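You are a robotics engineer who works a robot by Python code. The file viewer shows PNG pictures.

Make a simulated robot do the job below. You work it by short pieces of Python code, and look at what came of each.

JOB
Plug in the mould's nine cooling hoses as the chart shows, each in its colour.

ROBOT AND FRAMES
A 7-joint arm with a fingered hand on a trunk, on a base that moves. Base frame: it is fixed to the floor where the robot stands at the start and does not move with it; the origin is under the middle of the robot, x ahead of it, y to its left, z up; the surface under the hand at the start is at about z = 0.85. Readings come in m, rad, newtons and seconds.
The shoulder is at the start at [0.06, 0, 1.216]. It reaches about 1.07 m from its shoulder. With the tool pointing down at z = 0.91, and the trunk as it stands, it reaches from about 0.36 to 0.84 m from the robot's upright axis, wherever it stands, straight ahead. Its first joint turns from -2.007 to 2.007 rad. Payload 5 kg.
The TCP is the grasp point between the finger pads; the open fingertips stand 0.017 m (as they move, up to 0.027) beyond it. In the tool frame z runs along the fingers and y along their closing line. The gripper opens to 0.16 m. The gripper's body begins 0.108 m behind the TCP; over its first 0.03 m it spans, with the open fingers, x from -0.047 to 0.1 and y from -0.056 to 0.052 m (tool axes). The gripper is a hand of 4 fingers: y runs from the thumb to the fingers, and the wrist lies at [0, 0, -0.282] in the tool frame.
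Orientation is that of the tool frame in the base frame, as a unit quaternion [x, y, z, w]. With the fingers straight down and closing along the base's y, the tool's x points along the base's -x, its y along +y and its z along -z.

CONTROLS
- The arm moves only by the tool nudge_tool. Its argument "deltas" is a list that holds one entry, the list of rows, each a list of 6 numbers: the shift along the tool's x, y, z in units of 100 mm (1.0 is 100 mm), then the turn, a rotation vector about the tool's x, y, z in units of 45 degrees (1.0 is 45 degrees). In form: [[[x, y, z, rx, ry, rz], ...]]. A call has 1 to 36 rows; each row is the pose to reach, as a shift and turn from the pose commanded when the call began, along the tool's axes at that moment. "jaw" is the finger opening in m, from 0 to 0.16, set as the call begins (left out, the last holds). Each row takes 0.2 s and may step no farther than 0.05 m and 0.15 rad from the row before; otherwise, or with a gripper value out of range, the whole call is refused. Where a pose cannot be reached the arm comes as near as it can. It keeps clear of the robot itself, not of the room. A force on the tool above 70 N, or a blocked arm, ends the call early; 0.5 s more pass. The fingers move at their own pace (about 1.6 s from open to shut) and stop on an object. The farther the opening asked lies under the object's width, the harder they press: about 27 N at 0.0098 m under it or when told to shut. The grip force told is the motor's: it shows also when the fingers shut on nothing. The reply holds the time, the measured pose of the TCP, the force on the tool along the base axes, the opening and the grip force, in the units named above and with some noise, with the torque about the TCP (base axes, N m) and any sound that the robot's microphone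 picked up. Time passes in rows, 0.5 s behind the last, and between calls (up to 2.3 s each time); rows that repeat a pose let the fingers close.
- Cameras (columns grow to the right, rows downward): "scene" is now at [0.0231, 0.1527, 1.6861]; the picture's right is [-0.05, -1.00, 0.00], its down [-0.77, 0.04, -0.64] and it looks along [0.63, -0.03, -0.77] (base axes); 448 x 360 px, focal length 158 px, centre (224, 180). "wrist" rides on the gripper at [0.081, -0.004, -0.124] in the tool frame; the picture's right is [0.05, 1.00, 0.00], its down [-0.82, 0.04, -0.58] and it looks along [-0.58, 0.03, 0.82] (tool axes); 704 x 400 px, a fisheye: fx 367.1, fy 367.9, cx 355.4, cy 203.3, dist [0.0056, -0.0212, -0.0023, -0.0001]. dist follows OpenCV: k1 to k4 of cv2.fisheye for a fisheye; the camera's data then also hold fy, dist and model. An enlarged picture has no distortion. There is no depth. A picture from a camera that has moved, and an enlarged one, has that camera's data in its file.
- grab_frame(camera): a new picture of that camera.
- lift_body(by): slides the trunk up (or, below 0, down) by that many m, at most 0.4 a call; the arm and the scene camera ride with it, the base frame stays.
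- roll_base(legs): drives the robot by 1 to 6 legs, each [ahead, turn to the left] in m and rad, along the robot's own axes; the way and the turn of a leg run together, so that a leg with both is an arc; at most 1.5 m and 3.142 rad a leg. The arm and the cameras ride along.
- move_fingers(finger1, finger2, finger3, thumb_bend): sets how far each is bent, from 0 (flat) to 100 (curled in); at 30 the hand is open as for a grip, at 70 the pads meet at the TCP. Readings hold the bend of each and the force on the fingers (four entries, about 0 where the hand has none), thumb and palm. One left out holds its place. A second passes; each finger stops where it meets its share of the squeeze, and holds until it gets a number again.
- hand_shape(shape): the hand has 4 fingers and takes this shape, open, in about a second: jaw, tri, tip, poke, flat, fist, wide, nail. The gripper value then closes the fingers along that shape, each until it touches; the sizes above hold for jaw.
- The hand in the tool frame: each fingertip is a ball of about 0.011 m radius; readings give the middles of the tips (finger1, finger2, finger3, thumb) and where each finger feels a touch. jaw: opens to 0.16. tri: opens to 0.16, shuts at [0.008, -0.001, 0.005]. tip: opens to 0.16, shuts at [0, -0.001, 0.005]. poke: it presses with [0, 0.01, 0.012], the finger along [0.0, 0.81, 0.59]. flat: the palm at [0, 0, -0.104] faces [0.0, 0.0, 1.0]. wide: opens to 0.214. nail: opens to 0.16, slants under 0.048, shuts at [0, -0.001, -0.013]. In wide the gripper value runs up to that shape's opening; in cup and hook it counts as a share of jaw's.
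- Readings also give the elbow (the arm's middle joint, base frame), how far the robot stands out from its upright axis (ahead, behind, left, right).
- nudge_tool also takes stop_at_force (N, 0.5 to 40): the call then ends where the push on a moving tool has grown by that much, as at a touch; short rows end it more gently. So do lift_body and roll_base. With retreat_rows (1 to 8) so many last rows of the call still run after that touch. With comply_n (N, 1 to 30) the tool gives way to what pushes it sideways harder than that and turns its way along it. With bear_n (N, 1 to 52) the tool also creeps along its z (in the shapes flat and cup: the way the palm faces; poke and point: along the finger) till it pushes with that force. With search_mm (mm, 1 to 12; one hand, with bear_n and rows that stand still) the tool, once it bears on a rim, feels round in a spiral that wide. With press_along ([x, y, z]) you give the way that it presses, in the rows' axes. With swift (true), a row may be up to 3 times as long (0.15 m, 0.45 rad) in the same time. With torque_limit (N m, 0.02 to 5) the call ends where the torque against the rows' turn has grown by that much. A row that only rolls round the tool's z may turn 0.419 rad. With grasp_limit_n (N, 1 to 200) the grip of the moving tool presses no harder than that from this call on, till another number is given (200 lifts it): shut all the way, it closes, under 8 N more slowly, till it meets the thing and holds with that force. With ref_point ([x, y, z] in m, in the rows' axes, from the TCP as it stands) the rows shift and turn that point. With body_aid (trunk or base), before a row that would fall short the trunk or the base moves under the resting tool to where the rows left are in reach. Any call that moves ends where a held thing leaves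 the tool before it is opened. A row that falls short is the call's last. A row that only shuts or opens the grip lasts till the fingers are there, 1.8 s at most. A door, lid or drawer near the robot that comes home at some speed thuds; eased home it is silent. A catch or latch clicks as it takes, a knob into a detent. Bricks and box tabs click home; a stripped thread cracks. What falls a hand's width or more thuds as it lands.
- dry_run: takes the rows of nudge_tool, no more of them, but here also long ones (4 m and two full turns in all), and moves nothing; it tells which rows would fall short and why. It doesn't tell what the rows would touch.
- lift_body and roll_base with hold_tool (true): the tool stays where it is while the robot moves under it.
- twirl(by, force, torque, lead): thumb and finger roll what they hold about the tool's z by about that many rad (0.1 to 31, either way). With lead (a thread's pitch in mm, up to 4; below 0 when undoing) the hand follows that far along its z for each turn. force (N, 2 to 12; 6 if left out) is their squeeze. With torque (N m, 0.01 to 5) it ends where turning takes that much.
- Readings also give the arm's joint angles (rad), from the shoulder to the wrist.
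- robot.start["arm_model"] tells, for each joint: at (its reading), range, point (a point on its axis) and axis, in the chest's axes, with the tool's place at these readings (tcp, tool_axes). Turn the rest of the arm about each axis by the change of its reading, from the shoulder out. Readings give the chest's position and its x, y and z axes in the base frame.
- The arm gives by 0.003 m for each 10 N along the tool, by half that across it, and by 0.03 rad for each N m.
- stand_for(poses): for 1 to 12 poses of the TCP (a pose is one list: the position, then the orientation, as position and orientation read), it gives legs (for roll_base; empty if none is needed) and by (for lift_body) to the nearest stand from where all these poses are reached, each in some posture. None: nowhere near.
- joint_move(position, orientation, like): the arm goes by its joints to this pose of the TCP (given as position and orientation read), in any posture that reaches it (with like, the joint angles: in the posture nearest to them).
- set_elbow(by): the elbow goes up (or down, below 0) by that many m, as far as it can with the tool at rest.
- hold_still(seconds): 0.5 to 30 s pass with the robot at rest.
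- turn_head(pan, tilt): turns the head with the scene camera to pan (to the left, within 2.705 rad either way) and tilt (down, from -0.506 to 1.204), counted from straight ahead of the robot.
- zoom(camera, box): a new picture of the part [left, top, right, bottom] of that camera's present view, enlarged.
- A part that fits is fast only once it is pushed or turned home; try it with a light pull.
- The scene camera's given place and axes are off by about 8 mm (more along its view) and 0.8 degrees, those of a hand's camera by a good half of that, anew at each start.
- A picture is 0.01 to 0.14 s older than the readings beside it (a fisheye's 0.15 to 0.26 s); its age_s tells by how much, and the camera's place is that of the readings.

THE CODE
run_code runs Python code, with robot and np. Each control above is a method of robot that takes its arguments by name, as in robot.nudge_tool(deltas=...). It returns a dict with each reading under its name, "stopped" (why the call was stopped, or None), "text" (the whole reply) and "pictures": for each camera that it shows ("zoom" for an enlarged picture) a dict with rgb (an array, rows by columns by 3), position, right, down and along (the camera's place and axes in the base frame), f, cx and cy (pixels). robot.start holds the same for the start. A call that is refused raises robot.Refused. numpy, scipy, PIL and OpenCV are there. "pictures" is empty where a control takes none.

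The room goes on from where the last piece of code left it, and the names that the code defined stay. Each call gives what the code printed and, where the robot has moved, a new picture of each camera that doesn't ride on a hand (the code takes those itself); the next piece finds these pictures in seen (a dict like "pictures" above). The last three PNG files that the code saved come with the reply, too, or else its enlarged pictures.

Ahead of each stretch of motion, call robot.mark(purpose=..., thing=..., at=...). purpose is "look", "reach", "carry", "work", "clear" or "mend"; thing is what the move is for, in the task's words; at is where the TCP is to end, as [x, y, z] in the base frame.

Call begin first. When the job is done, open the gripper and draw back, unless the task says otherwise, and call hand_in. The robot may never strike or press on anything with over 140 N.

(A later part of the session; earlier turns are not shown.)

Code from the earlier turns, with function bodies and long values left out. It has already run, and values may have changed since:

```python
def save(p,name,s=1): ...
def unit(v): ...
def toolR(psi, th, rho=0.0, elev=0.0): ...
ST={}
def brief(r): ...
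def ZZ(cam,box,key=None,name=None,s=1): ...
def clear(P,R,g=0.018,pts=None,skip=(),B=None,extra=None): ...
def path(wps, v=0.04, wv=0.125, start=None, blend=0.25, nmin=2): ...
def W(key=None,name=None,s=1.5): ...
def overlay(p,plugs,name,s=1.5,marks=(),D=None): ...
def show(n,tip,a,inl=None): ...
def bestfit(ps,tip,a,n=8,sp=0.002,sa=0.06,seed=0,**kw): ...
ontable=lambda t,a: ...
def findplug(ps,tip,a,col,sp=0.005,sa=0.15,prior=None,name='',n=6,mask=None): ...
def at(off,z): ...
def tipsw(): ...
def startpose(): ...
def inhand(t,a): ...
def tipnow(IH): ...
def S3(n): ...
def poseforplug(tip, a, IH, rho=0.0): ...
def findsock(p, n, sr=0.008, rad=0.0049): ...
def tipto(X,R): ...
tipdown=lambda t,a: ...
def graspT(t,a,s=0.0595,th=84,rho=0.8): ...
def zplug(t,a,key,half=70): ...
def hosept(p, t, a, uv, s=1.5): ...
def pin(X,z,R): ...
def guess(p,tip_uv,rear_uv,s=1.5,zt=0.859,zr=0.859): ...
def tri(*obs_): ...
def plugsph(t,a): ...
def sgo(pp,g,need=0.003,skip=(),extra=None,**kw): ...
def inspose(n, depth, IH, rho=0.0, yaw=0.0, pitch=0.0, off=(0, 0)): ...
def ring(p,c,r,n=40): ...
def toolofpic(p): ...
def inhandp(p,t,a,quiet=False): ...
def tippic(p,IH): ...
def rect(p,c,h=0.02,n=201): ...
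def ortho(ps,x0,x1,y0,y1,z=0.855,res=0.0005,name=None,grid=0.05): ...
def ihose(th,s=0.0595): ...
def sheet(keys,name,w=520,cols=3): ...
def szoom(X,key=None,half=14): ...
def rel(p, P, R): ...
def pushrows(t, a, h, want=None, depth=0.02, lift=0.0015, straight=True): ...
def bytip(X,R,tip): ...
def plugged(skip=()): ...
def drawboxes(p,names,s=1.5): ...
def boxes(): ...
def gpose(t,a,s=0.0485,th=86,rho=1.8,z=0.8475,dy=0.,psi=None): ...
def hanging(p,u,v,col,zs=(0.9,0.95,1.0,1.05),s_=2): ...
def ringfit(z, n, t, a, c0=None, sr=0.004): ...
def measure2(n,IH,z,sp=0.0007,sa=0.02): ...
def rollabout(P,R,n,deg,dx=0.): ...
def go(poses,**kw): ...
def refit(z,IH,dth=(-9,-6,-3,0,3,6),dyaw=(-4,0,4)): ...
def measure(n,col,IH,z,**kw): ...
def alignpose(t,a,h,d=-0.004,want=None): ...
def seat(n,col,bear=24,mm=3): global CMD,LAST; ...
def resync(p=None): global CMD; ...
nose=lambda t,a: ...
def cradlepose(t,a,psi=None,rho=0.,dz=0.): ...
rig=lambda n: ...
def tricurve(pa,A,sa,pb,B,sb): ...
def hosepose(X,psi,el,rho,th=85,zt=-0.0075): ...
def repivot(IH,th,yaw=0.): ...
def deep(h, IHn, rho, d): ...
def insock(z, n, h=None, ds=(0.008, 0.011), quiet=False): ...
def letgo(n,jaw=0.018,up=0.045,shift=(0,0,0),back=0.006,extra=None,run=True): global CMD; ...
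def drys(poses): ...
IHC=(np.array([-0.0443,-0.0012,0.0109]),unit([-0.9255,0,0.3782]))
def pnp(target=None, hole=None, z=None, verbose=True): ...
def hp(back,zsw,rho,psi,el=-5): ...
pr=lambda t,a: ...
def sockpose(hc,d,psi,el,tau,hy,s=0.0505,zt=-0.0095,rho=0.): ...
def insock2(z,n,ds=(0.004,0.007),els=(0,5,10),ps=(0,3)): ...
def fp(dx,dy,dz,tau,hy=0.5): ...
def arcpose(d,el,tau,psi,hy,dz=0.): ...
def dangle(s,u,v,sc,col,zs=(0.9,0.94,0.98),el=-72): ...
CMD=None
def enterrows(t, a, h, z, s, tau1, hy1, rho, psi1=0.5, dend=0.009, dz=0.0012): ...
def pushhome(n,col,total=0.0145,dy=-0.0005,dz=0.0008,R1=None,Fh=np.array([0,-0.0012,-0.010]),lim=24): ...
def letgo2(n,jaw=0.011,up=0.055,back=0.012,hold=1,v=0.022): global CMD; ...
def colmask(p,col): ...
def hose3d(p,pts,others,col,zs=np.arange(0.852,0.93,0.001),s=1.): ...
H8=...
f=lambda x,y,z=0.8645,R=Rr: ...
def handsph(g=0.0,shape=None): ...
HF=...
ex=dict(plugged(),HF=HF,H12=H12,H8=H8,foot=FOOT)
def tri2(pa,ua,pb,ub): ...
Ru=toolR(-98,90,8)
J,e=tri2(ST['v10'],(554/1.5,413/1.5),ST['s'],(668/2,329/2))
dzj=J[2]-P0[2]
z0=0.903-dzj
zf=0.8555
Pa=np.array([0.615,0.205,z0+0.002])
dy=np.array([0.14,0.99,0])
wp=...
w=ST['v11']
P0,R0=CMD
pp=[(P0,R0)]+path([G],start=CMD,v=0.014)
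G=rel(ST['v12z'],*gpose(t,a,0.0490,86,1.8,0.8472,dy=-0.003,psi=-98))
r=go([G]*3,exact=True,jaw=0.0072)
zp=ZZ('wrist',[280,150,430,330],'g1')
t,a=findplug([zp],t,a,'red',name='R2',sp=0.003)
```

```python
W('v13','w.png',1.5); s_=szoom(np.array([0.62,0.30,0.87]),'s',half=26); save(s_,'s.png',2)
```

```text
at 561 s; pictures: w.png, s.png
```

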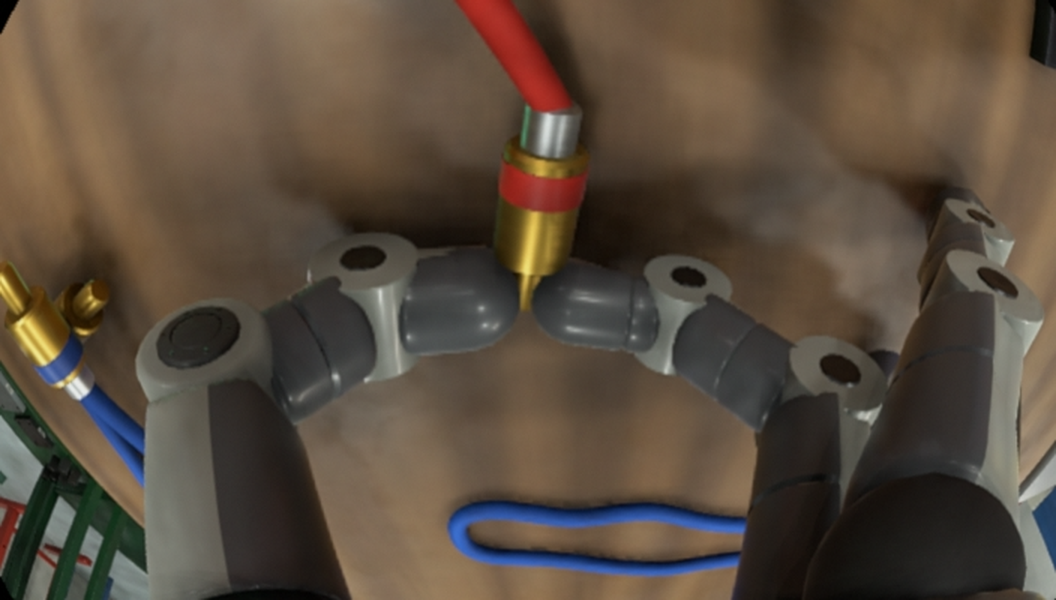

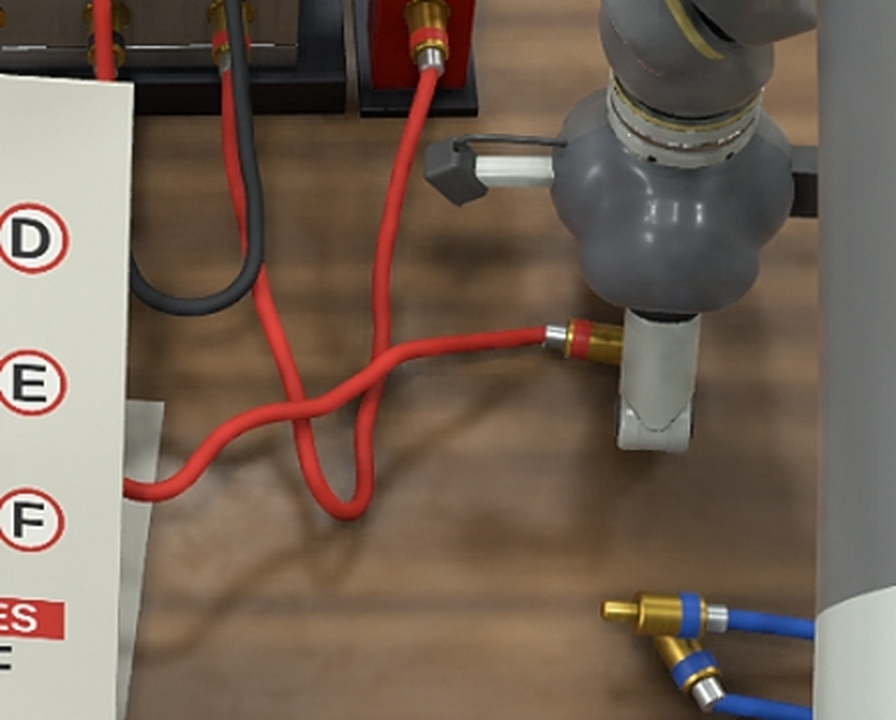

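```python
P0,R0=CMD; left=R0[:,1]*[1,1,0]; fw=unit(-R0[:,0]*[1,1,0])
Pq=P0+left*0.007+[0,0,0.0035]-fw*0.002
robot.mark(purpose='mend',thing='regrip the red plug at its ferrule',at=[float(x) for x in P0-fw*0.043])
r=go([(P0+[0,0,0.0015],R0),(Pq,R0),(Pq,R0)],exact=True,jaw=0.044); tipsw()
w=W('v14','w.png',1.5)
```

```text
t 562.4 pos [0.6427, 0.2069, 0.8513] F [-0.1, -0.3, 0.3] T [0.02, 0.02, -0.03] gap 0.0463 gf 0.1 q [0.021, 0.782, -0.045, 1.836, -0.227, 0.578, 0.017] stopped None
  > joints allow a turn about the tool's z of: [4.189, -3.665]
  err mm [ 1.1 -0.   0.6] deg 0.24
[[0.0295, 0.1201, -0.0098], [0.0007, 0.03, -0.0128], [-0.0292, 0.122, -0.0134], [-0.0003, -0.0328, -0.0141]] [0.0, 0.1, 0.0, 0.0, 0.0, 0.1] z [0.8628, 0.8649, 0.8703, 0.8644]
at 563 s; pictures: scene, w.png
```

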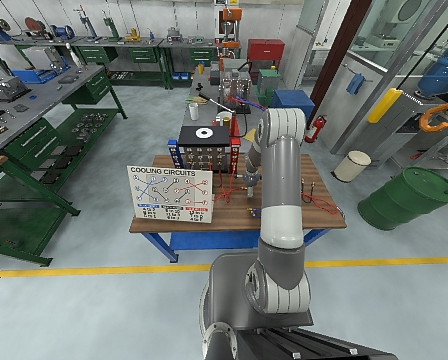

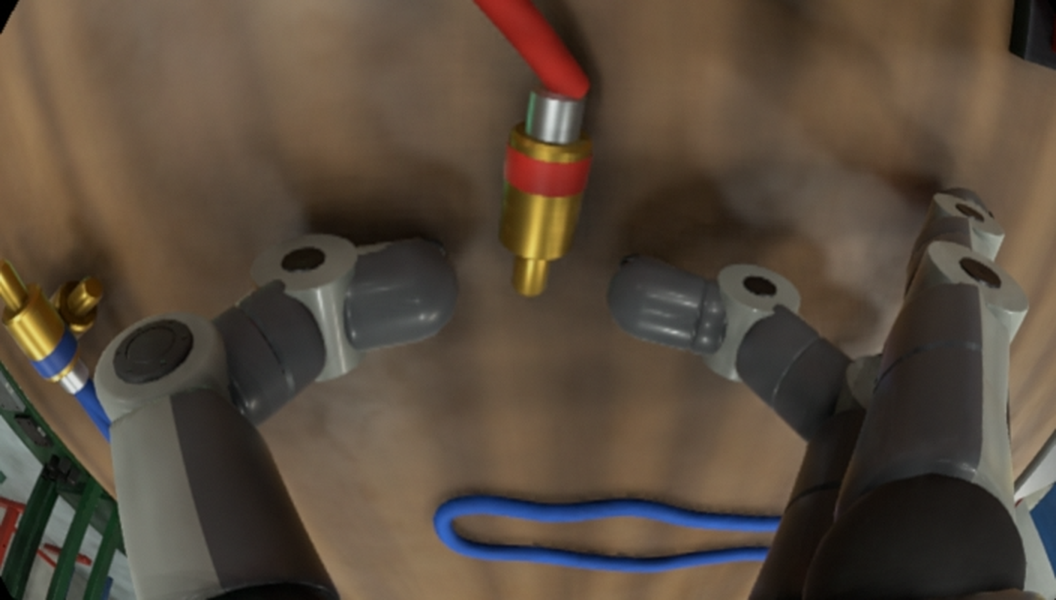

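```python
t,a=guess(w,(530,290),(558,92),1.5); zp=zplug(t,a,'v14z',85); t,a=findplug([zp],t,a,'red',prior=ontable,name='R2',sp=0.003); R2=(t,a); inhandp(zp,t,a)
G=rel(zp,*gpose(t,a,0.0485,86,1.8,0.8495,psi=-102)); G[0][2]=0.8495
robot.mark(purpose='reach',thing='ferrule of the red hose from 7',at=[float(x) for x in G[0]])
pp=path([G],start=CMD,v=0.016)
r=sgo(pp,0.03,0.002,skip=('table',),extra=ex,exact=True,jaw=0.028)
if r:
    tipsw(); zp=ZZ('wrist',[280,150,430,330],'v15z'); t,a=findplug([zp],t,a,'red',prior=ontable,name='R2',sp=0.003); overlay(zp,[(t,a)],'o.png',1); inhandp(zp,t,a); R2=(t,a)
```

```text
len 0.05206058989698685
R2 tip [0.6412 0.2064 0.8595] psi -102.2 el -0.4 inl (114, 770)
  in hand: s 0.0008 off [0.0002 0.0017 0.005 ] theta 85.8 yaw -4.2 tip [-0.0005  0.0001 -0.008 ]
5 rows; ik err 0.0002 q [-0.08  0.81 -0.07  1.79 -0.21  0.62  0.14] 
  clear: [(0.0102, ('f1', 'foot'), 4), (0.0146, ('f1', 'pF'), 4), (0.0148, ('f1', 'postR'), 4), (0.0197, ('f1', 'HF'), 4), (0.0262, ('cam', 'H8'), 4), (0.0445, ('f2', 'pF'), 4)]
t 564.3 pos [0.6537, 0.2516, 0.8503] F [0.3, -0.7, 0.9] T [-0.02, 0.01, 0.0] gap 0.0275 gf 0.0 q [-0.084, 0.805, -0.07, 1.791, -0.204, 0.616, 0.138] stopped None
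  > touch: [-, -, -, [0.0009, -0.0273, -0.0021]]
  > joints allow a turn about the tool's z of: [4.014, -3.665]
  err mm [ 0.3 -1.5  0.8] deg 0.15
[[0.0305, 0.1212, -0.0116], [-0.0001, 0.0247, -0.012], [-0.0304, 0.1236, -0.015], [0.0, -0.026, -0.0139]] [0.0, 0.0, 0.1, 0.0, 0.5, 0.1] z [0.8638, 0.8631, 0.8714, 0.8633]
R2 tip [0.6428 0.2102 0.859 ] psi -104.1 el 0.2 inl (114, 471)
  in hand: s 0.0445 off [0.0002 0.0015 0.0041] theta 86.4 yaw -2.1 tip [-0.0442 -0.0016 -0.0061]
at 564 s; pictures: scene, o.png
```

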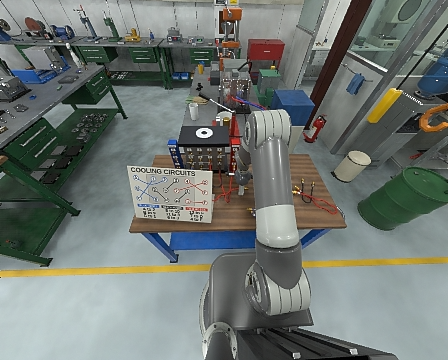

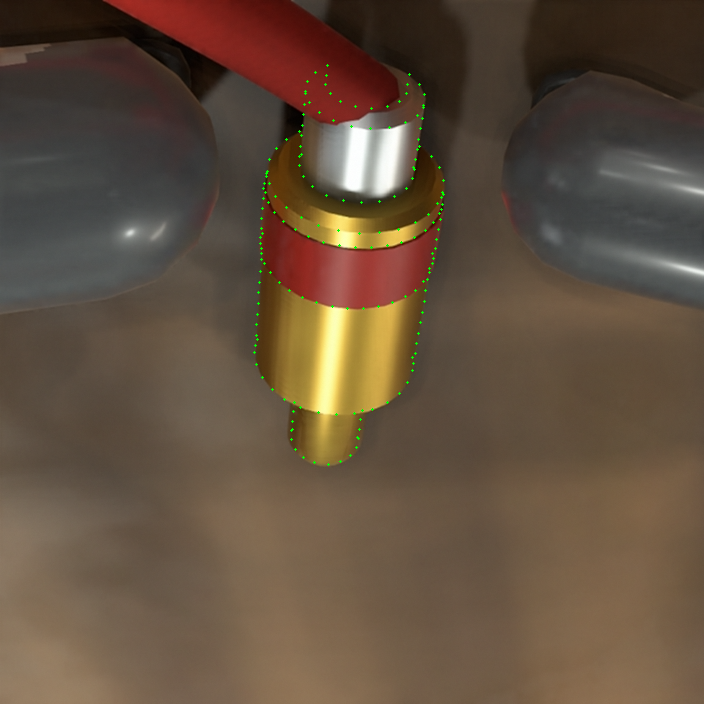

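```python
w=W('v15','w.png',1.5); s_=szoom(np.array([0.62,0.30,0.87]),'s',half=26); save(s_,'s.png',2)
```

```text
at 564 s; pictures: w.png, s.png
```

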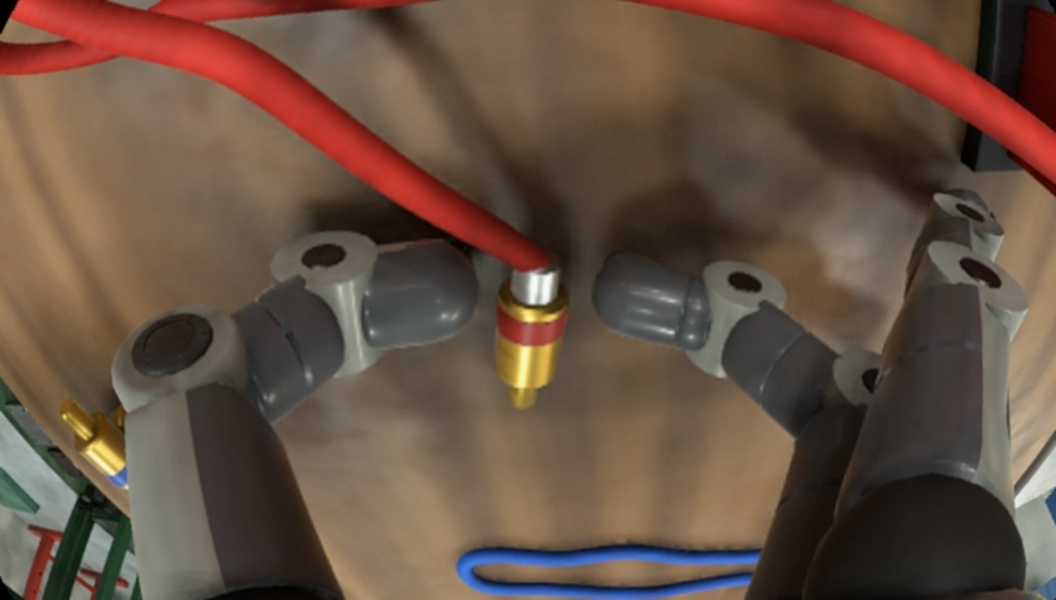

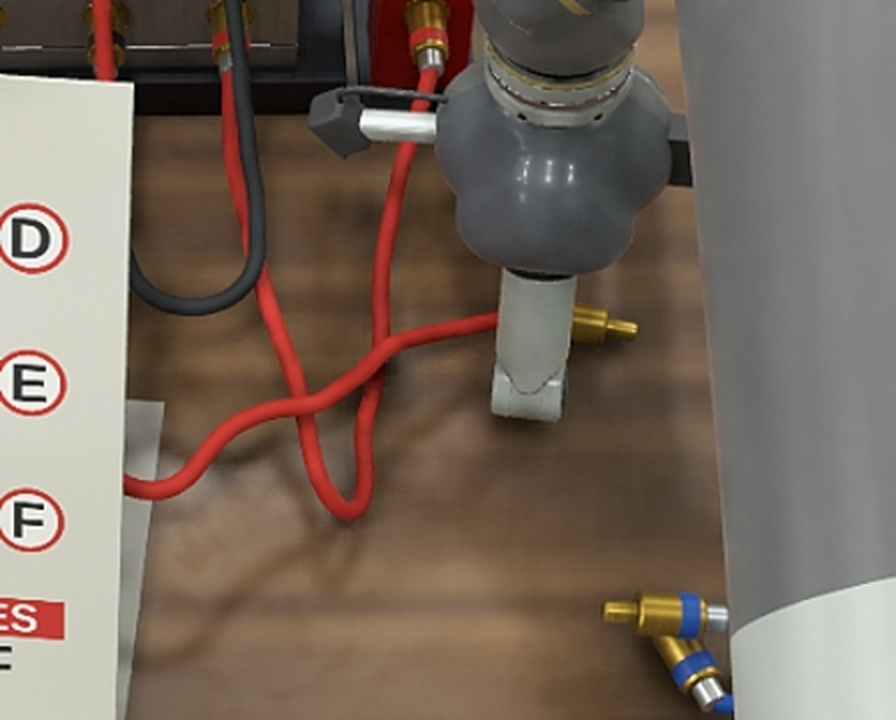

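```python
G=rel(ST['v15z'],*gpose(t,a,0.0497,86,1.8,0.8472,dy=-0.001,psi=-102)); G[0][2]=0.8470; print(G[0]-CMD[0])
robot.mark(purpose='reach',thing='ferrule of the red hose from 7',at=[float(x) for x in G[0]])
r=go([G]*4,exact=True,jaw=0.0072); tipsw()
zp=ZZ('wrist',[280,150,430,330],'g1'); t,a=findplug([zp],t,a,'red',name='R2',sp=0.003); overlay(zp,[(t,a)],'o.png',1); IH=inhandp(zp,t,a)
```

```text
[ 0.0019  0.0048 -0.0025]
t 565.6 pos [0.657, 0.2564, 0.8492] F [0.6, 0.4, 5.5] T [-0.07, -0.48, -0.03] gap 0.0076 gf 11.8 q [-0.096, 0.806, -0.073, 1.791, -0.201, 0.599, 0.154] stopped None
  > mean force: [0.0, -0.59, 2.48]
  > touch: [[0.0312, 0.1131, 0.0033], [-0.0002, 0.0038, -0.0104], [-0.0296, 0.1073, 0.0078], [-0.0003, -0.0072, -0.0104]]
  > joints allow a turn about the tool's z of: [4.014, -3.665]
  err mm [ 1.7 -1.5  2.2] deg 0.91
[[0.0302, 0.1133, -0.0068], [-0.0003, 0.0109, -0.014], [-0.0301, 0.1078, -0.0035], [0.0005, -0.0154, -0.0152]] [2.8, 11.7, 1.7, 0.0, 9.0, 0.0] z [0.8593, 0.8637, 0.8597, 0.8636]
R2 tip [0.6443 0.2098 0.8625] psi -102.1 el 4.6 inl (71, 393)
  in hand: s 0.0506 off [-0.0001  0.0004  0.0043] theta 90.8 yaw -0.1 tip [-0.0506 -0.0012 -0.0094]
at 566 s; pictures: scene, o.png
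```

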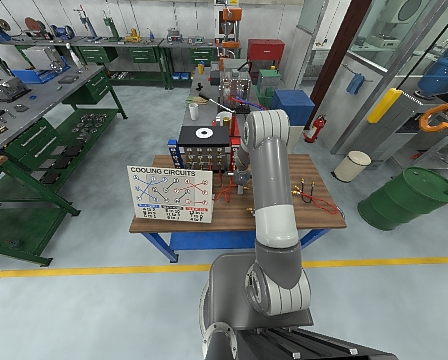

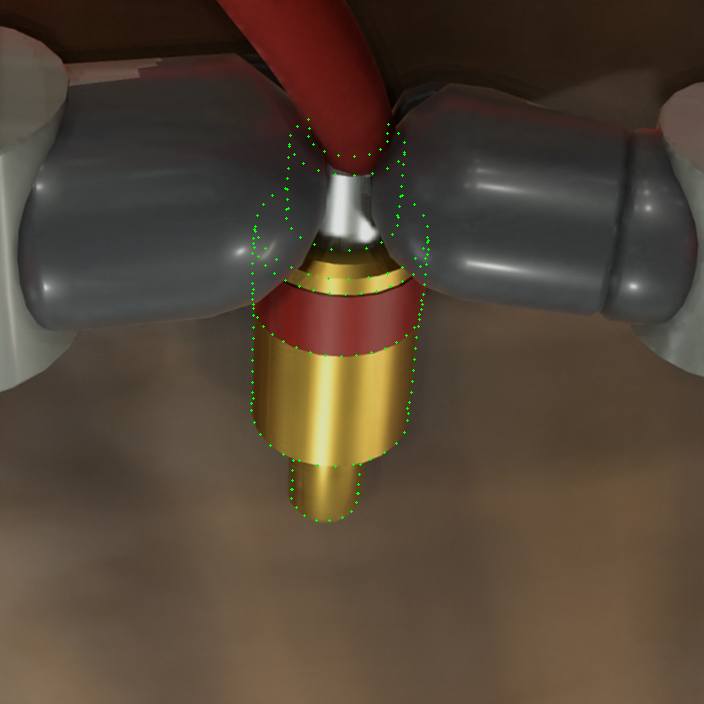

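```python
P0,R0=CMD; Rn=toolR(-102,86,2.2); Pn=P0.copy(); Pn[2]=0.8455; Pn[:2]+=unit(a*[1,1,0])[:2]*0.0008
robot.mark(purpose='reach',thing='ferrule of the red hose from 7',at=[float(x) for x in Pn])
r=go([(P0,R0),(Pn,Rn),(Pn,Rn)],exact=True,jaw=0.014); tipsw()
r=go([(Pn,Rn)]*2,exact=True,jaw=0.0072); tipsw()
zp=ZZ('wrist',[280,150,430,330],'g1'); t,a=findplug([zp],t,a,'red',name='R2',sp=0.002); overlay(zp,[(t,a)],'o.png',1); IH=inhandp(zp,t,a)
```

```text
t 567.7 pos [0.6554, 0.2575, 0.8493] F [-0.6, 1.5, 8.1] T [0.04, 0.11, -0.03] gap 0.0148 gf 0.0 q [-0.093, 0.81, -0.07, 1.787, -0.202, 0.609, 0.148] stopped None
  > touch: [-, [0.0056, 0.0108, -0.0024], -, [0.0017, -0.0195, -0.0026]]
  > joints allow a turn about the tool's z of: [4.014, -3.665]
  err mm [0.3 0.4 3.8] deg 0.16
[[0.0298, 0.1244, -0.0147], [-0.0002, 0.018, -0.012], [-0.0299, 0.1239, -0.0154], [0.0005, -0.0182, -0.0148]] [0.0, 2.0, 0.0, 0.0, 6.8, 0.1] z [0.8667, 0.862, 0.8714, 0.8633]
t 568.8 pos [0.6566, 0.2554, 0.8473] F [1.6, 0.7, 6.0] T [-0.04, -0.51, 0.06] gap 0.0088 gf 8.2 q [-0.096, 0.806, -0.075, 1.798, -0.199, 0.583, 0.159] stopped None
  > mean force: [0.01, 0.91, 6.41]
  > touch: [[0.0316, 0.1141, 0.002], [-0.0007, 0.0063, -0.0112], [-0.0301, 0.1085, 0.006], [-0.0025, -0.0097, -0.0098]]
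  > joints allow a turn about the tool's z of: [4.014, -3.665]
  err mm [ 1.5 -1.7  1.8] deg 1.01
[[0.03, 0.1152, -0.0068], [-0.0007, 0.0141, -0.0126], [-0.0291, 0.1098, -0.003], [-0.0001, -0.0162, -0.016]] [2.9, 6.9, 1.7, 0.0, 7.0, 0.1] z [0.8585, 0.8607, 0.8582, 0.8624]
R2 tip [0.6469 0.2091 0.8589] psi -101.0 el 0.3 inl (75, 404)
  in hand: s 0.0496 off [0.0002 0.0015 0.0025] theta 86.6 yaw 1.0 tip [-0.0494  0.0009 -0.0075]
at 569 s; pictures: scene, o.png
```

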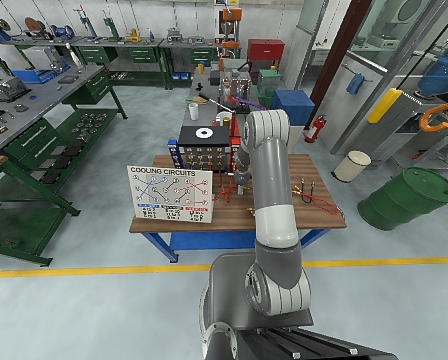

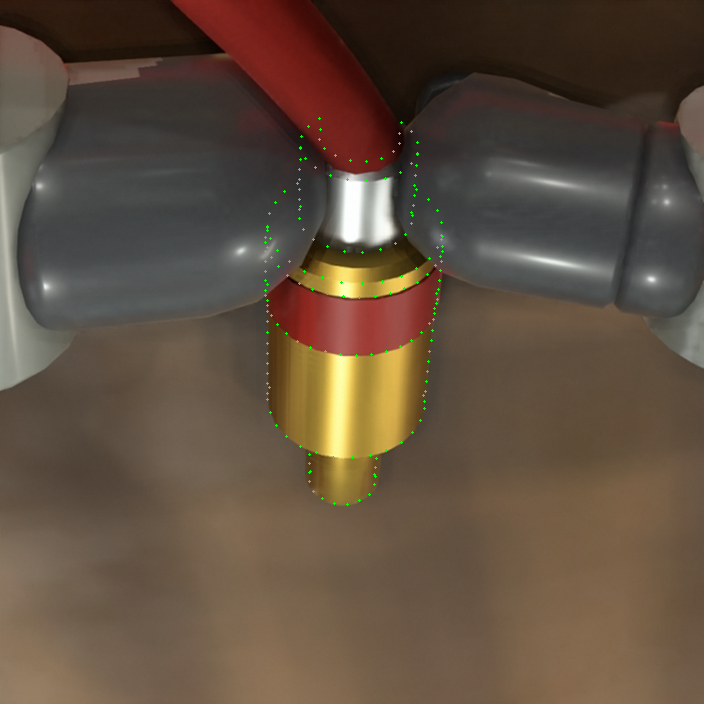

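```python
P0,R0=CMD; Pu=P0+[-0.008,-0.003,0.032]
robot.mark(purpose='carry',thing='red plug to socket D',at=[0.745,0.301,1.022])
pp=path([(Pu,R0)],start=CMD,v=0.012); r=go(pp,exact=True,quiet=True); tipsw()
zp=ZZ('wrist',[280,150,430,330],'g2'); t,a,inl=refit(zp,IH); show('held',t,a,inl); IH=inhandp(zp,t,a); overlay(zp,[(t,a)],'o.png',1); brief(r)
```

```text
[[0.0301, 0.1177, -0.0088], [0.0005, 0.015, -0.0113], [-0.0301, 0.1174, -0.0094], [0.0001, -0.0171, -0.0124]] [0.0, 1.8, 0.0, 0.0, 0.8, 0.0] z [0.8891, 0.8894, 0.8939, 0.8892]
held tip [0.6342 0.1977 0.88  ] psi -104.0 el 5.6 inl 26
  in hand: s 0.0576 off [-0.0006  0.0021  0.0154] theta 91.9 yaw -1.8 tip [-0.0582 -0.0012  0.0004]
t 570.3 pos [0.6475, 0.2536, 0.8776] F [-1.0, 0.6, -0.5] T [-0.01, -0.01, 0.02] gap 0.0079 gf 2.2 q [-0.091, 0.737, -0.075, 1.831, -0.213, 0.641, 0.131] stopped None
  > touch: [-, [-0.0019, 0.007, -0.0066], -, [-0.0041, -0.0068, -0.0058]]
  > joints allow a turn about the tool's z of: [4.189, -3.665]
at 570 s; pictures: scene, o.png
```

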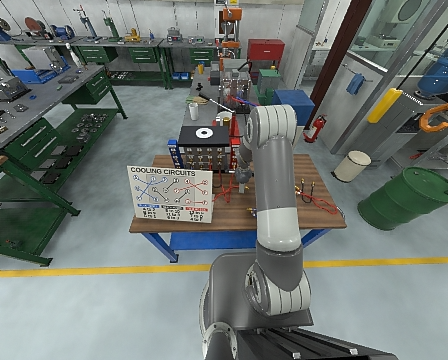

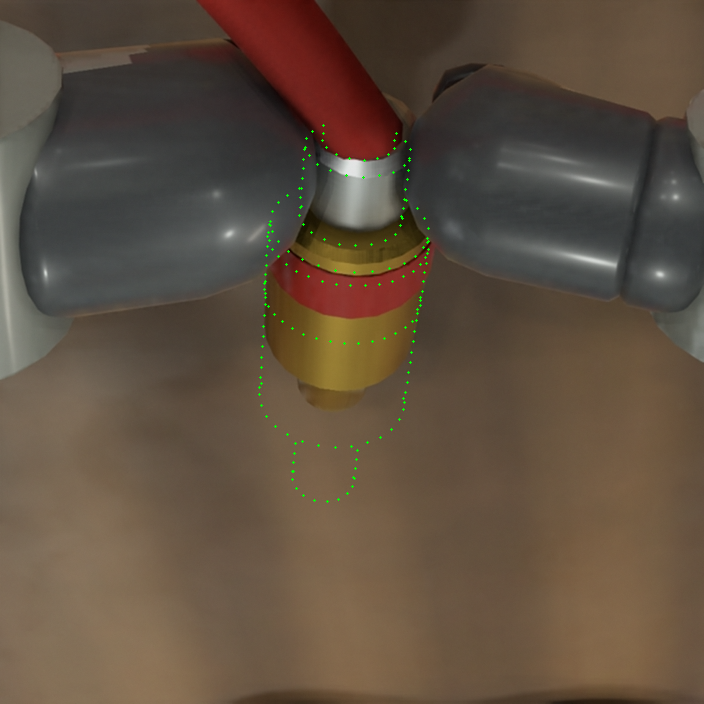

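```python
zp=ST['g2']; s_=szoom(np.array([0.64,0.24,0.875]),'s',half=9); save(s_,'s.png',1.5)
IH2=repivot((np.array([-0.0494,0.0009,-0.005]),np.array([-0.998,0.017,0.06])),58)
t,a,inl=refit(zp,IH2,dth=(-12,-8,-4,0,4,8)); show('held',t,a,inl); IH=inhandp(zp,t,a); overlay(zp,[(t,a)],'o.png',1)
t2,a2,inl=bestfit([zp,s_],t,a); show('both',t2,a2,inl); inhandp(zp,t2,a2); print(IHC)
W('v16','w.png',1.2)
```

```text
held tip [0.6373 0.2084 0.8731] psi -102.5 el -13.6 inl 70
  in hand: s 0.0504 off [0.0014 0.0018 0.0045] theta 72.7 yaw -1.1 tip [-0.0467 -0.0007  0.0065]
both tip [0.6372 0.2078 0.8727] psi -102.5 el -13.4 inl 84
  in hand: s 0.0511 off [0.0015 0.0018 0.005 ] theta 72.9 yaw -1.1 tip [-0.0473 -0.0007  0.0071]
(array([-0.0443, -0.0012,  0.0109]), array([-0.9257,  0.    ,  0.3783]))
at 570 s; pictures: s.png, o.png, w.png
```

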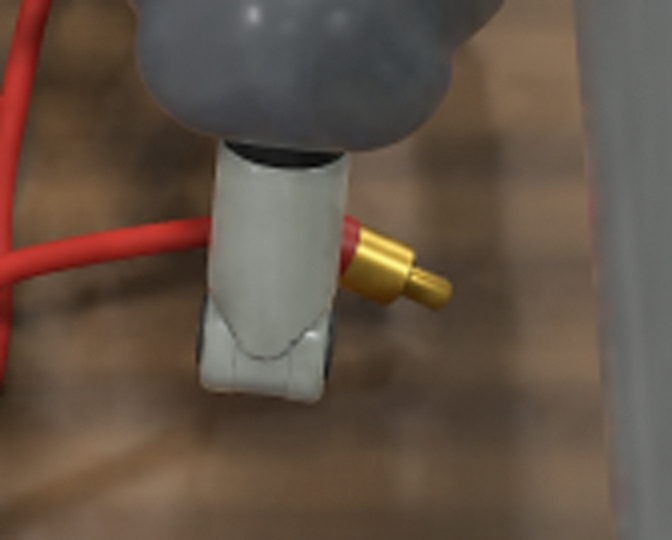

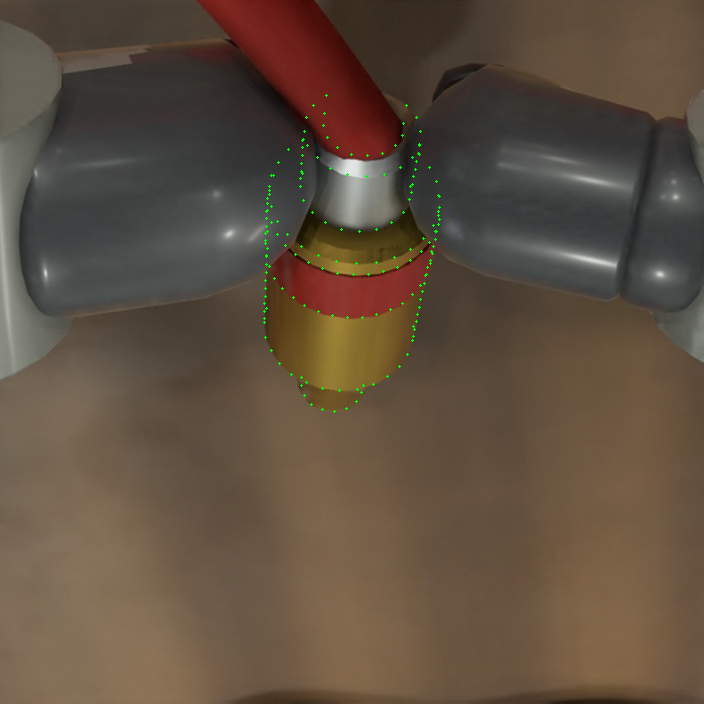

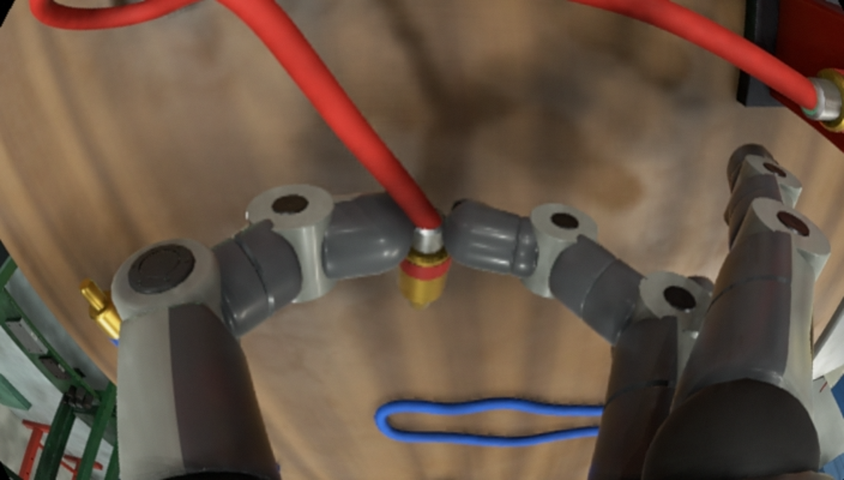

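```python
P0,R0=CMD; Rn=toolR(-102,88,2.2); Pn=np.array([0.648,0.248,0.8450])
robot.mark(purpose='mend',thing='seat the red ferrule deeper in the nails',at=[float(x) for x in Pn])
pp=path([(Pn+[0,0,0.008],Rn),(Pn,Rn)],start=CMD,v=0.011,blend=0.1)+[(Pn,Rn)]
r=go(pp,exact=True); tipsw()
zp=ZZ('wrist',[280,150,430,330],'g3'); t,a,inl=refit(zp,(np.array([-0.0494,0.0009,-0.0085]),np.array([-0.999,0.017,0.03]))); show('held',t,a,inl); IH=inhandp(zp,t,a); overlay(zp,[(t,a)],'o.png',1)
```

```text
t 572.0 pos [0.6487, 0.2472, 0.8484] F [-1.2, 0.2, 9.1] T [0.02, -0.32, -0.05] gap 0.0086 gf 5.0 q [-0.038, 0.792, -0.044, 1.824, -0.176, 0.567, 0.108] stopped None
  > touch: [[0.0314, 0.1138, 0.003], [-0.0021, 0.006, -0.0107], [-0.0295, 0.1122, 0.0057], [-0.0025, -0.0126, -0.0062]]
  > joints allow a turn about the tool's z of: [4.014, -3.665]
  err mm [ 0.7 -0.8  3.4] deg 0.43
[[0.0298, 0.1151, -0.0059], [-0.0001, 0.0137, -0.0119], [-0.0297, 0.1119, -0.0047], [-0.0001, -0.0158, -0.0145]] [3.0, 3.9, 0.3, 0.0, 7.0, 0.0] z [0.8584, 0.8609, 0.8592, 0.8622]
held tip [0.6388 0.2    0.8602] psi -101.1 el 2.9 inl 77
  in hand: s 0.0492 off [-0.      0.0019  0.0036] theta 90.8 yaw 0.9 tip [-0.0492  0.0012 -0.01  ]
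at 572 s; pictures: scene, o.png
```

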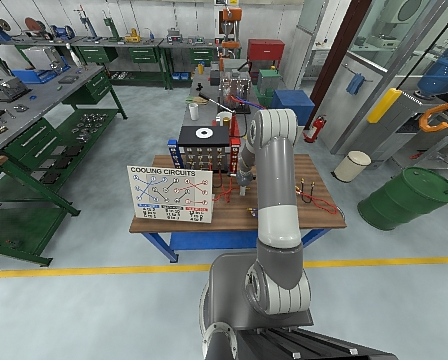

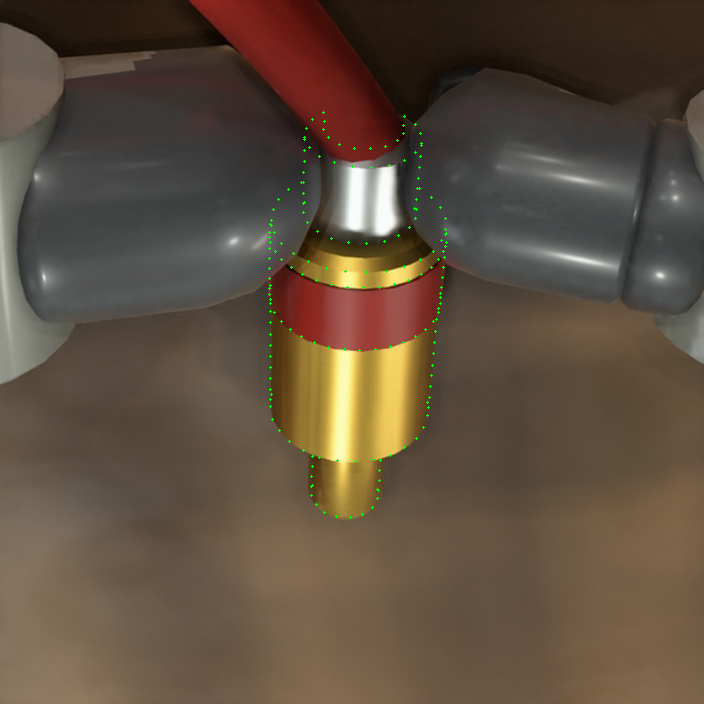

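```python
P0,R0=CMD; Rn=toolR(-102,88,1.8); Pn=P0.copy(); Pn[2]=0.8450; Pn[:2]+=R0[:2,1]*0.001
robot.mark(purpose='mend',thing='seat the red ferrule deeper in the nails',at=[float(x) for x in Pn])
r=go([(Pn,Rn)]*2,exact=True,jaw=0.0155,quiet=True); tipsw()
r=go([(Pn,Rn)]*2,exact=True,jaw=0.002,grasp_limit_n=9); tipsw()
zp=ZZ('wrist',[280,150,430,330],'g4'); t,a,inl=refit(zp,(np.array([-0.0494,0.0009,-0.0085]),np.array([-0.999,0.017,0.03]))); show('held',t,a,inl); IH=inhandp(zp,t,a); overlay(zp,[(t,a)],'o.png',1)
```

```text
[[0.0301, 0.122, -0.0119], [-0.0002, 0.0177, -0.013], [-0.03, 0.1239, -0.0147], [-0.0002, -0.0176, -0.0157]] [0.1, 2.1, 0.0, 0.0, 4.8, 0.0] z [0.863, 0.8613, 0.868, 0.8626]
t 573.8 pos [0.6487, 0.2457, 0.8479] F [-0.5, 0.6, 7.2] T [0.03, 0.04, 0.05] gap 0.0107 gf 8.9 q [-0.035, 0.799, -0.04, 1.813, -0.18, 0.586, 0.101] stopped None
  > mean force: [-0.5, 0.37, 8.16]
  > touch: [-, [-0.0014, 0.0082, -0.0089], -, [-0.0009, -0.0145, -0.0057]]
  > joints allow a turn about the tool's z of: [4.014, -3.665]
  err mm [-0.3 -2.1  2.9] deg 0.27
[[0.0295, 0.1201, -0.0099], [-0.0004, 0.0132, -0.0131], [-0.0298, 0.12, -0.0098], [-0.0002, -0.0171, -0.0148]] [0.0, 5.7, 0.1, 0.0, 8.2, 0.0] z [0.8607, 0.8614, 0.8629, 0.8621]
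held tip [0.6405 0.1993 0.858 ] psi -101.9 el 0.5 inl 83
  in hand: s 0.0493 off [0.0001 0.0024 0.0028] theta 88.3 yaw 0.0 tip [-0.0492  0.0009 -0.0087]
at 574 s; pictures: scene, o.png
```

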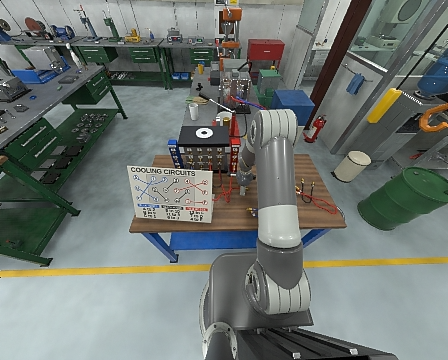

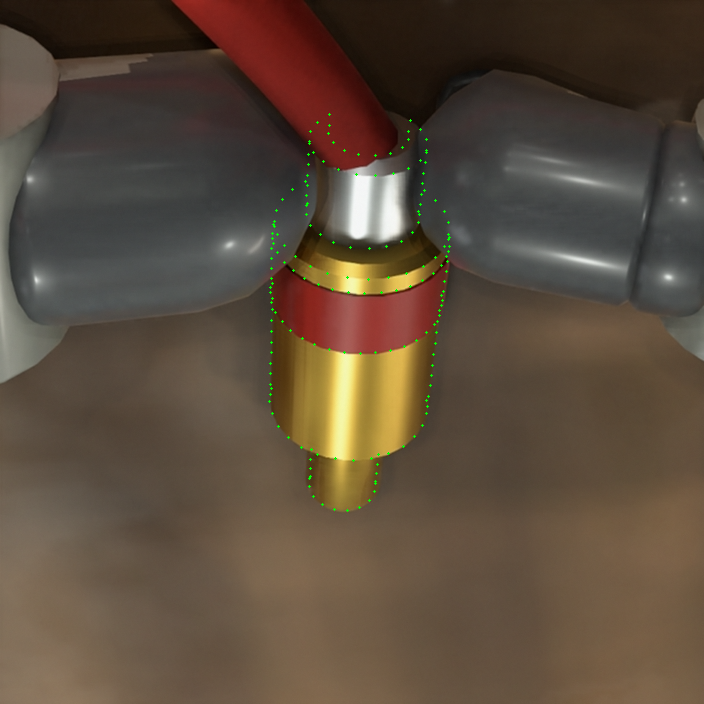

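```python
P0,R0=CMD; Pu=P0+[-0.003,0.0,0.028]
robot.mark(purpose='carry',thing='red plug to socket D',at=[0.745,0.301,1.022])
pp=path([(Pu,R0)],start=CMD,v=0.009); r=go(pp,exact=True); tipsw()
zp=ZZ('wrist',[280,150,430,330],'g5'); t,a,inl=refit(zp,IH,dth=(-15,-10,-5,0,5,10)); show('held',t,a,inl); IH=inhandp(zp,t,a); overlay(zp,[(t,a)],'o.png',1)
```

```text
t 575.4 pos [0.6468, 0.2469, 0.872] F [0.0, -0.5, -0.2] T [0.0, -0.01, 0.04] gap 0.0076 gf 3.9 q [-0.04, 0.74, -0.044, 1.836, -0.19, 0.623, 0.089] stopped None
  > touch: [-, [-0.0021, 0.0064, -0.0082], -, [-0.0016, -0.007, -0.01]]
  > joints allow a turn about the tool's z of: [4.189, -3.665]
  err mm [ 0.8 -0.9 -1. ] deg 0.32
[[0.0293, 0.1061, -0.0001], [-0.0004, 0.0132, -0.0131], [-0.0303, 0.104, -0.0002], [0.0001, -0.0172, -0.0141]] [0.1, 3.4, 0.0, 0.0, 1.9, 0.1] z [0.8747, 0.8856, 0.8771, 0.8855]
held tip [0.6372 0.2009 0.8682] psi -101.8 el -15.8 inl 74
  in hand: s 0.0502 off [0.0012 0.0016 0.0036] theta 72.1 yaw -0.5 tip [-0.0466 -0.0003  0.0061]
at 575 s; pictures: scene, o.png
```

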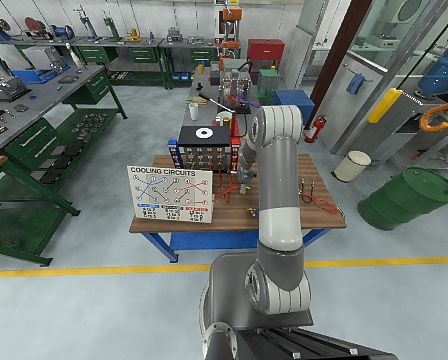

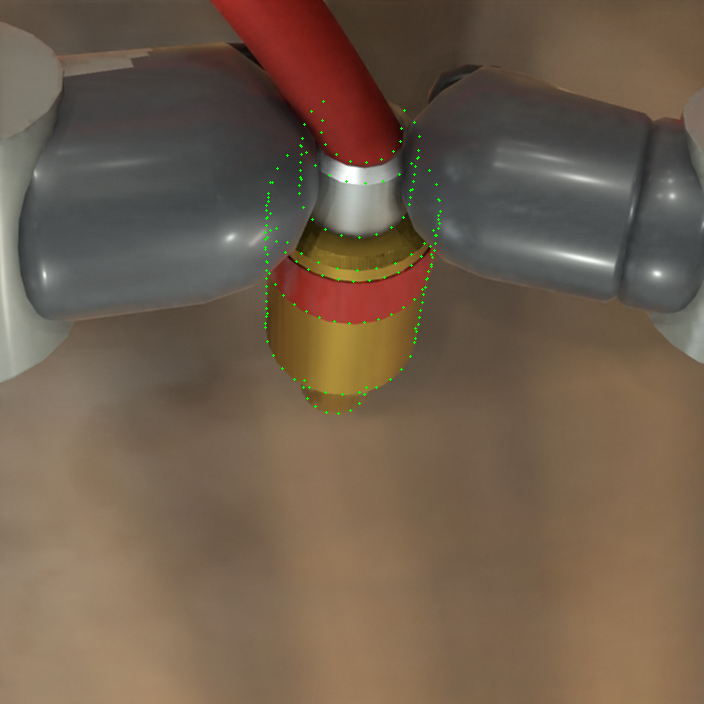

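```python
P0,R0=CMD; Pu=P0+[-0.002,-0.004,0.014]
pp=path([(Pu,R0)],start=CMD,v=0.006); r=go(pp,exact=True,grasp_limit_n=200); tipsw()
zp=ZZ('wrist',[280,150,430,330],'g6'); t,a,inl=refit(zp,IH,dth=(-10,-5,0,5,10)); show('held',t,a,inl); IH=inhandp(zp,t,a); overlay(zp,[(t,a)],'o.png',1)
```

```text
t 576.5 pos [0.6437, 0.2431, 0.887] F [0.2, 0.4, -0.9] T [0.01, 0.02, 0.01] gap 0.0055 gf 11.8 q [-0.031, 0.71, -0.045, 1.847, -0.195, 0.648, 0.073] stopped None
  > touch: [-, [-0.0024, 0.0057, -0.0071], -, [-0.0022, -0.0073, -0.0094]]
  > joints allow a turn about the tool's z of: [4.189, -3.665]
  err mm [-0.3 -0.7 -0. ] deg 0.32
[[0.0297, 0.0939, 0.004], [-0.0004, 0.0132, -0.0131], [-0.03, 0.0951, 0.0038], [0.0, -0.0161, -0.014]] [0.0, 8.6, 0.0, 0.0, 7.0, 0.0] z [0.8852, 0.9006, 0.8877, 0.9004]
held tip [0.6343 0.1967 0.885 ] psi -101.5 el -13.0 inl 70
  in hand: s 0.0501 off [0.0009 0.0015 0.0035] theta 74.9 yaw -0.1 tip [-0.0474 -0.0001  0.0036]
at 577 s; pictures: scene, o.png
```

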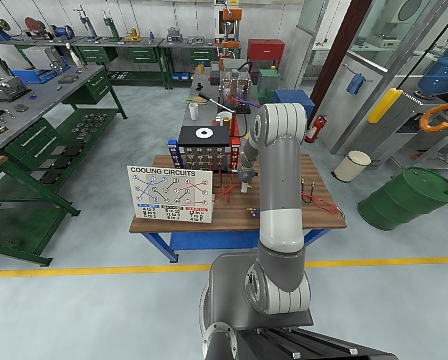

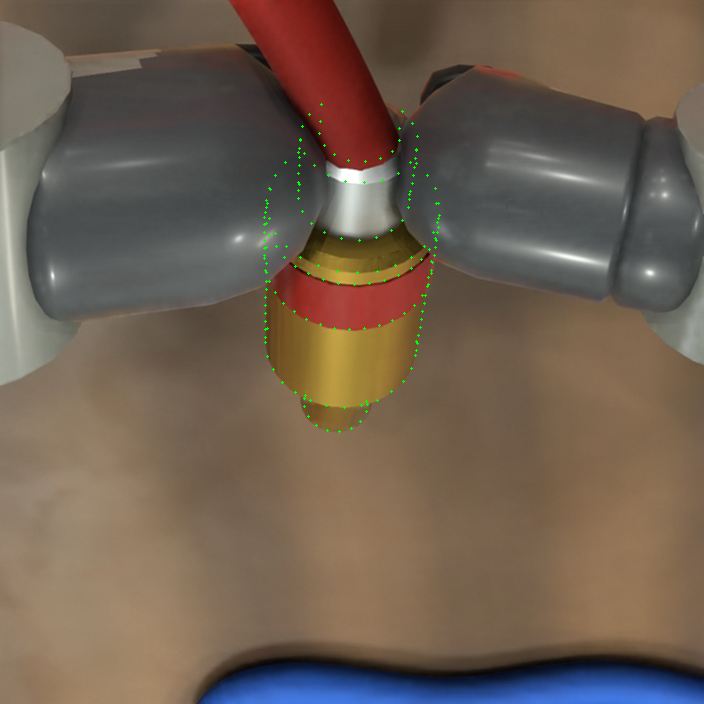

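```python
IHd=repivot(IH,72,0)
for yw in(3,5,7):
    P,R=inspose('D',0.013,IHd,3,yw); print(yw,clear(P,R,0.004,extra=plugged())[:3])
G=inspose('D',-0.024,IHd,3,2)
robot.mark(purpose='carry',thing='red plug to socket D',at=[float(x) for x in G[0]])
pp=path([(np.array([0.635,0.24,0.945]),toolR(-88,86,3)),(np.array([0.655,0.255,1.01]),toolR(-45,80,4)),(G[0]+[-0.03,-0.012,0.002],toolR(-8,73,3)),G],start=CMD,v=0.028,wv=0.12)
drys(pp); r=sgo(pp,0.004,0.004,skip=('table',),extra=dict(HF=HF,H8=H8),exact=True)
if r:
    tipsw(); z=ZZ('wrist',[280,150,430,330],'d1'); ZLAST=z; t,a,h,IH=measure('D','red',IH,z,dth=(-8,0,8,16,24,32)); W('v17','w.png',1.2)
```

```text
3 [(-0.0013, 'f3', 'top'), (-0.0004, 'f3', 'mould'), (0.0251, 'th', 'postR')]
5 [(0.0011, 'f3', 'top'), (0.0028, 'f3', 'mould'), (0.0243, 'th', 'postR')]
7 [(0.0035, 'f3', 'top'), (0.006, 'f3', 'mould'), (0.0236, 'th', 'postR')]
dry: every row is in reach
17 rows; ik err 0.0000 q [ 0.29  0.52  0.42  1.82 -0.49  0.62 -1.44] 
  clear: [(0.023, ('f1', 'pF'), 1), (0.0281, ('f1', 'HF'), 1), (0.033, ('f3', 'top'), 16), (0.0349, ('f3', 'mould'), 16), (0.0411, ('f1', 'H8'), 16), (0.0416, ('f3', 'postR'), 7)]
t 580.4 pos [0.7241, 0.2988, 1.025] F [-0.1, 0.3, 0.5] T [0.0, 0.03, -0.02] gap 0.0039 gf 26.8 q [0.284, 0.522, 0.417, 1.826, -0.487, 0.618, -1.436] stopped None
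  > touch: [-, [-0.0005, 0.0064, -0.0087], -, [-0.001, -0.0056, -0.01]]
  > joints allow a turn about the tool's z of: [5.934, -1.92]
  err mm [-0.3 -1.1 -0.4] deg 0.17
[[0.0297, 0.0939, 0.004], [-0.0002, 0.0135, -0.0118], [-0.03, 0.0955, 0.0048], [0.0005, -0.0154, -0.0141]] [0.0, 20.5, 0.0, 0.0, 20.2, 0.1] z [1.0167, 1.0369, 1.0345, 1.0375]
held tip [0.7676 0.3006 1.0424] psi 1.8 el 7.9 inl 67
  in hand: s 0.0490 off [0.0005 0.0017 0.0029] theta 79.9 yaw 0.4 tip [-0.0477  0.0005 -0.0015]
  hole off [1.5 1.2] ring [1.6 0.4] r 5.2 sc 0.59  tip-hole mm [-27.1  -1.6   7.1]
at 580 s; pictures: scene, o.png, w.png
```

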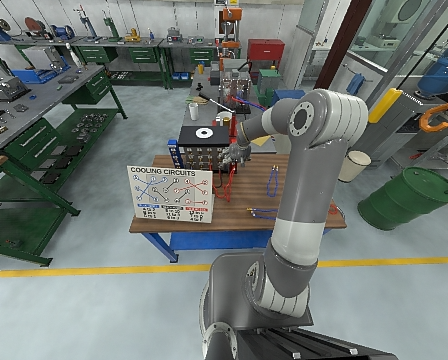

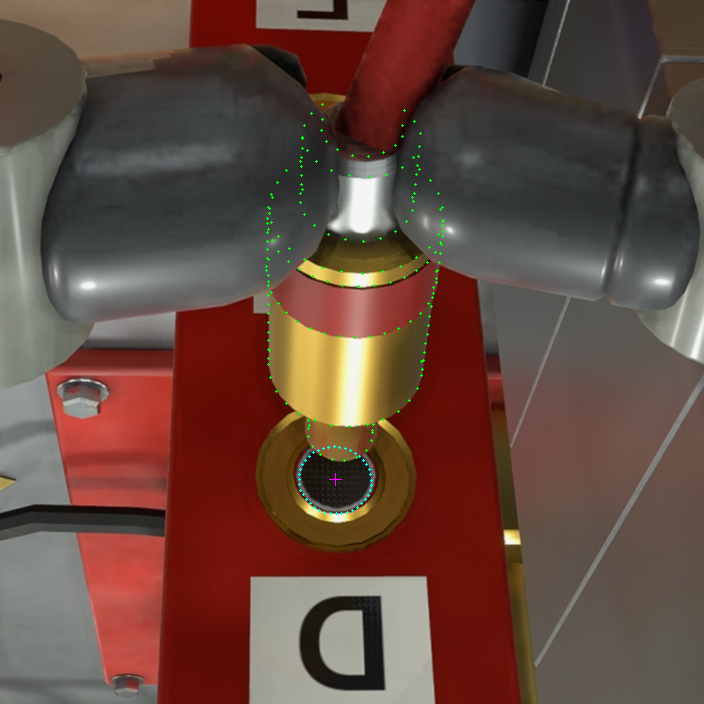

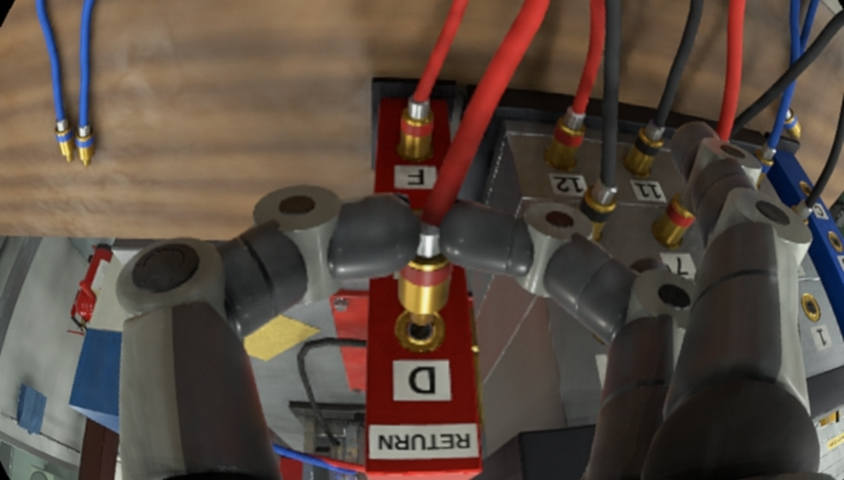

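```python
G=alignpose(t,a,h,d=-0.011,want=a)
robot.mark(purpose='carry',thing='red plug to socket D',at=[float(x) for x in G[0]])
r=sgo(path([G],start=CMD,v=0.009),0.004,0.004,exact=True)
z=ZZ('wrist',[280,150,430,330],'d2'); ZLAST=z; h0=h; t,a,h,IH=measure2('D',IH,z); print(np.round((t-h0)*1000,1))
```

```text
4 rows; ik err 0.0001 q [ 0.27  0.57  0.41  1.77 -0.5   0.63 -1.44] 
  clear: [(0.0188, ('f3', 'mould'), 3), (0.0191, ('f3', 'top'), 3), (0.0343, ('f1', 'p8'), 3), (0.035, ('f3', 'p8'), 3), (0.0448, ('f3', 'postR'), 3), (0.0462, ('th', 'postR'), 3)]
t 581.4 pos [0.7408, 0.3012, 1.0174] F [0.5, -0.6, 0.9] T [0.0, -0.01, 0.02] gap 0.0039 gf 27.6 q [0.265, 0.567, 0.405, 1.77, -0.503, 0.63, -1.435] stopped None
  > touch: [-, [0.0, 0.0061, -0.01], -, [-0.0008, -0.0061, -0.0094]]
  > joints allow a turn about the tool's z of: [5.76, -1.92]
  err mm [ 0.3 -0.3 -0.9] deg 0.17
held tip [0.7844 0.3014 1.034 ] psi 1.5 el 8.1 inl 65
  in hand: s 0.0493 off [0.0006 0.0018 0.0032] theta 80.0 yaw 0.2 tip [-0.0479  0.0004 -0.0013]
  hole off [-0.4  0.6]  tip-hole mm [-10.2   1.   -0.8]
[-10.2  -0.9  -1.3]
at 581 s; pictures: scene, o.png
```

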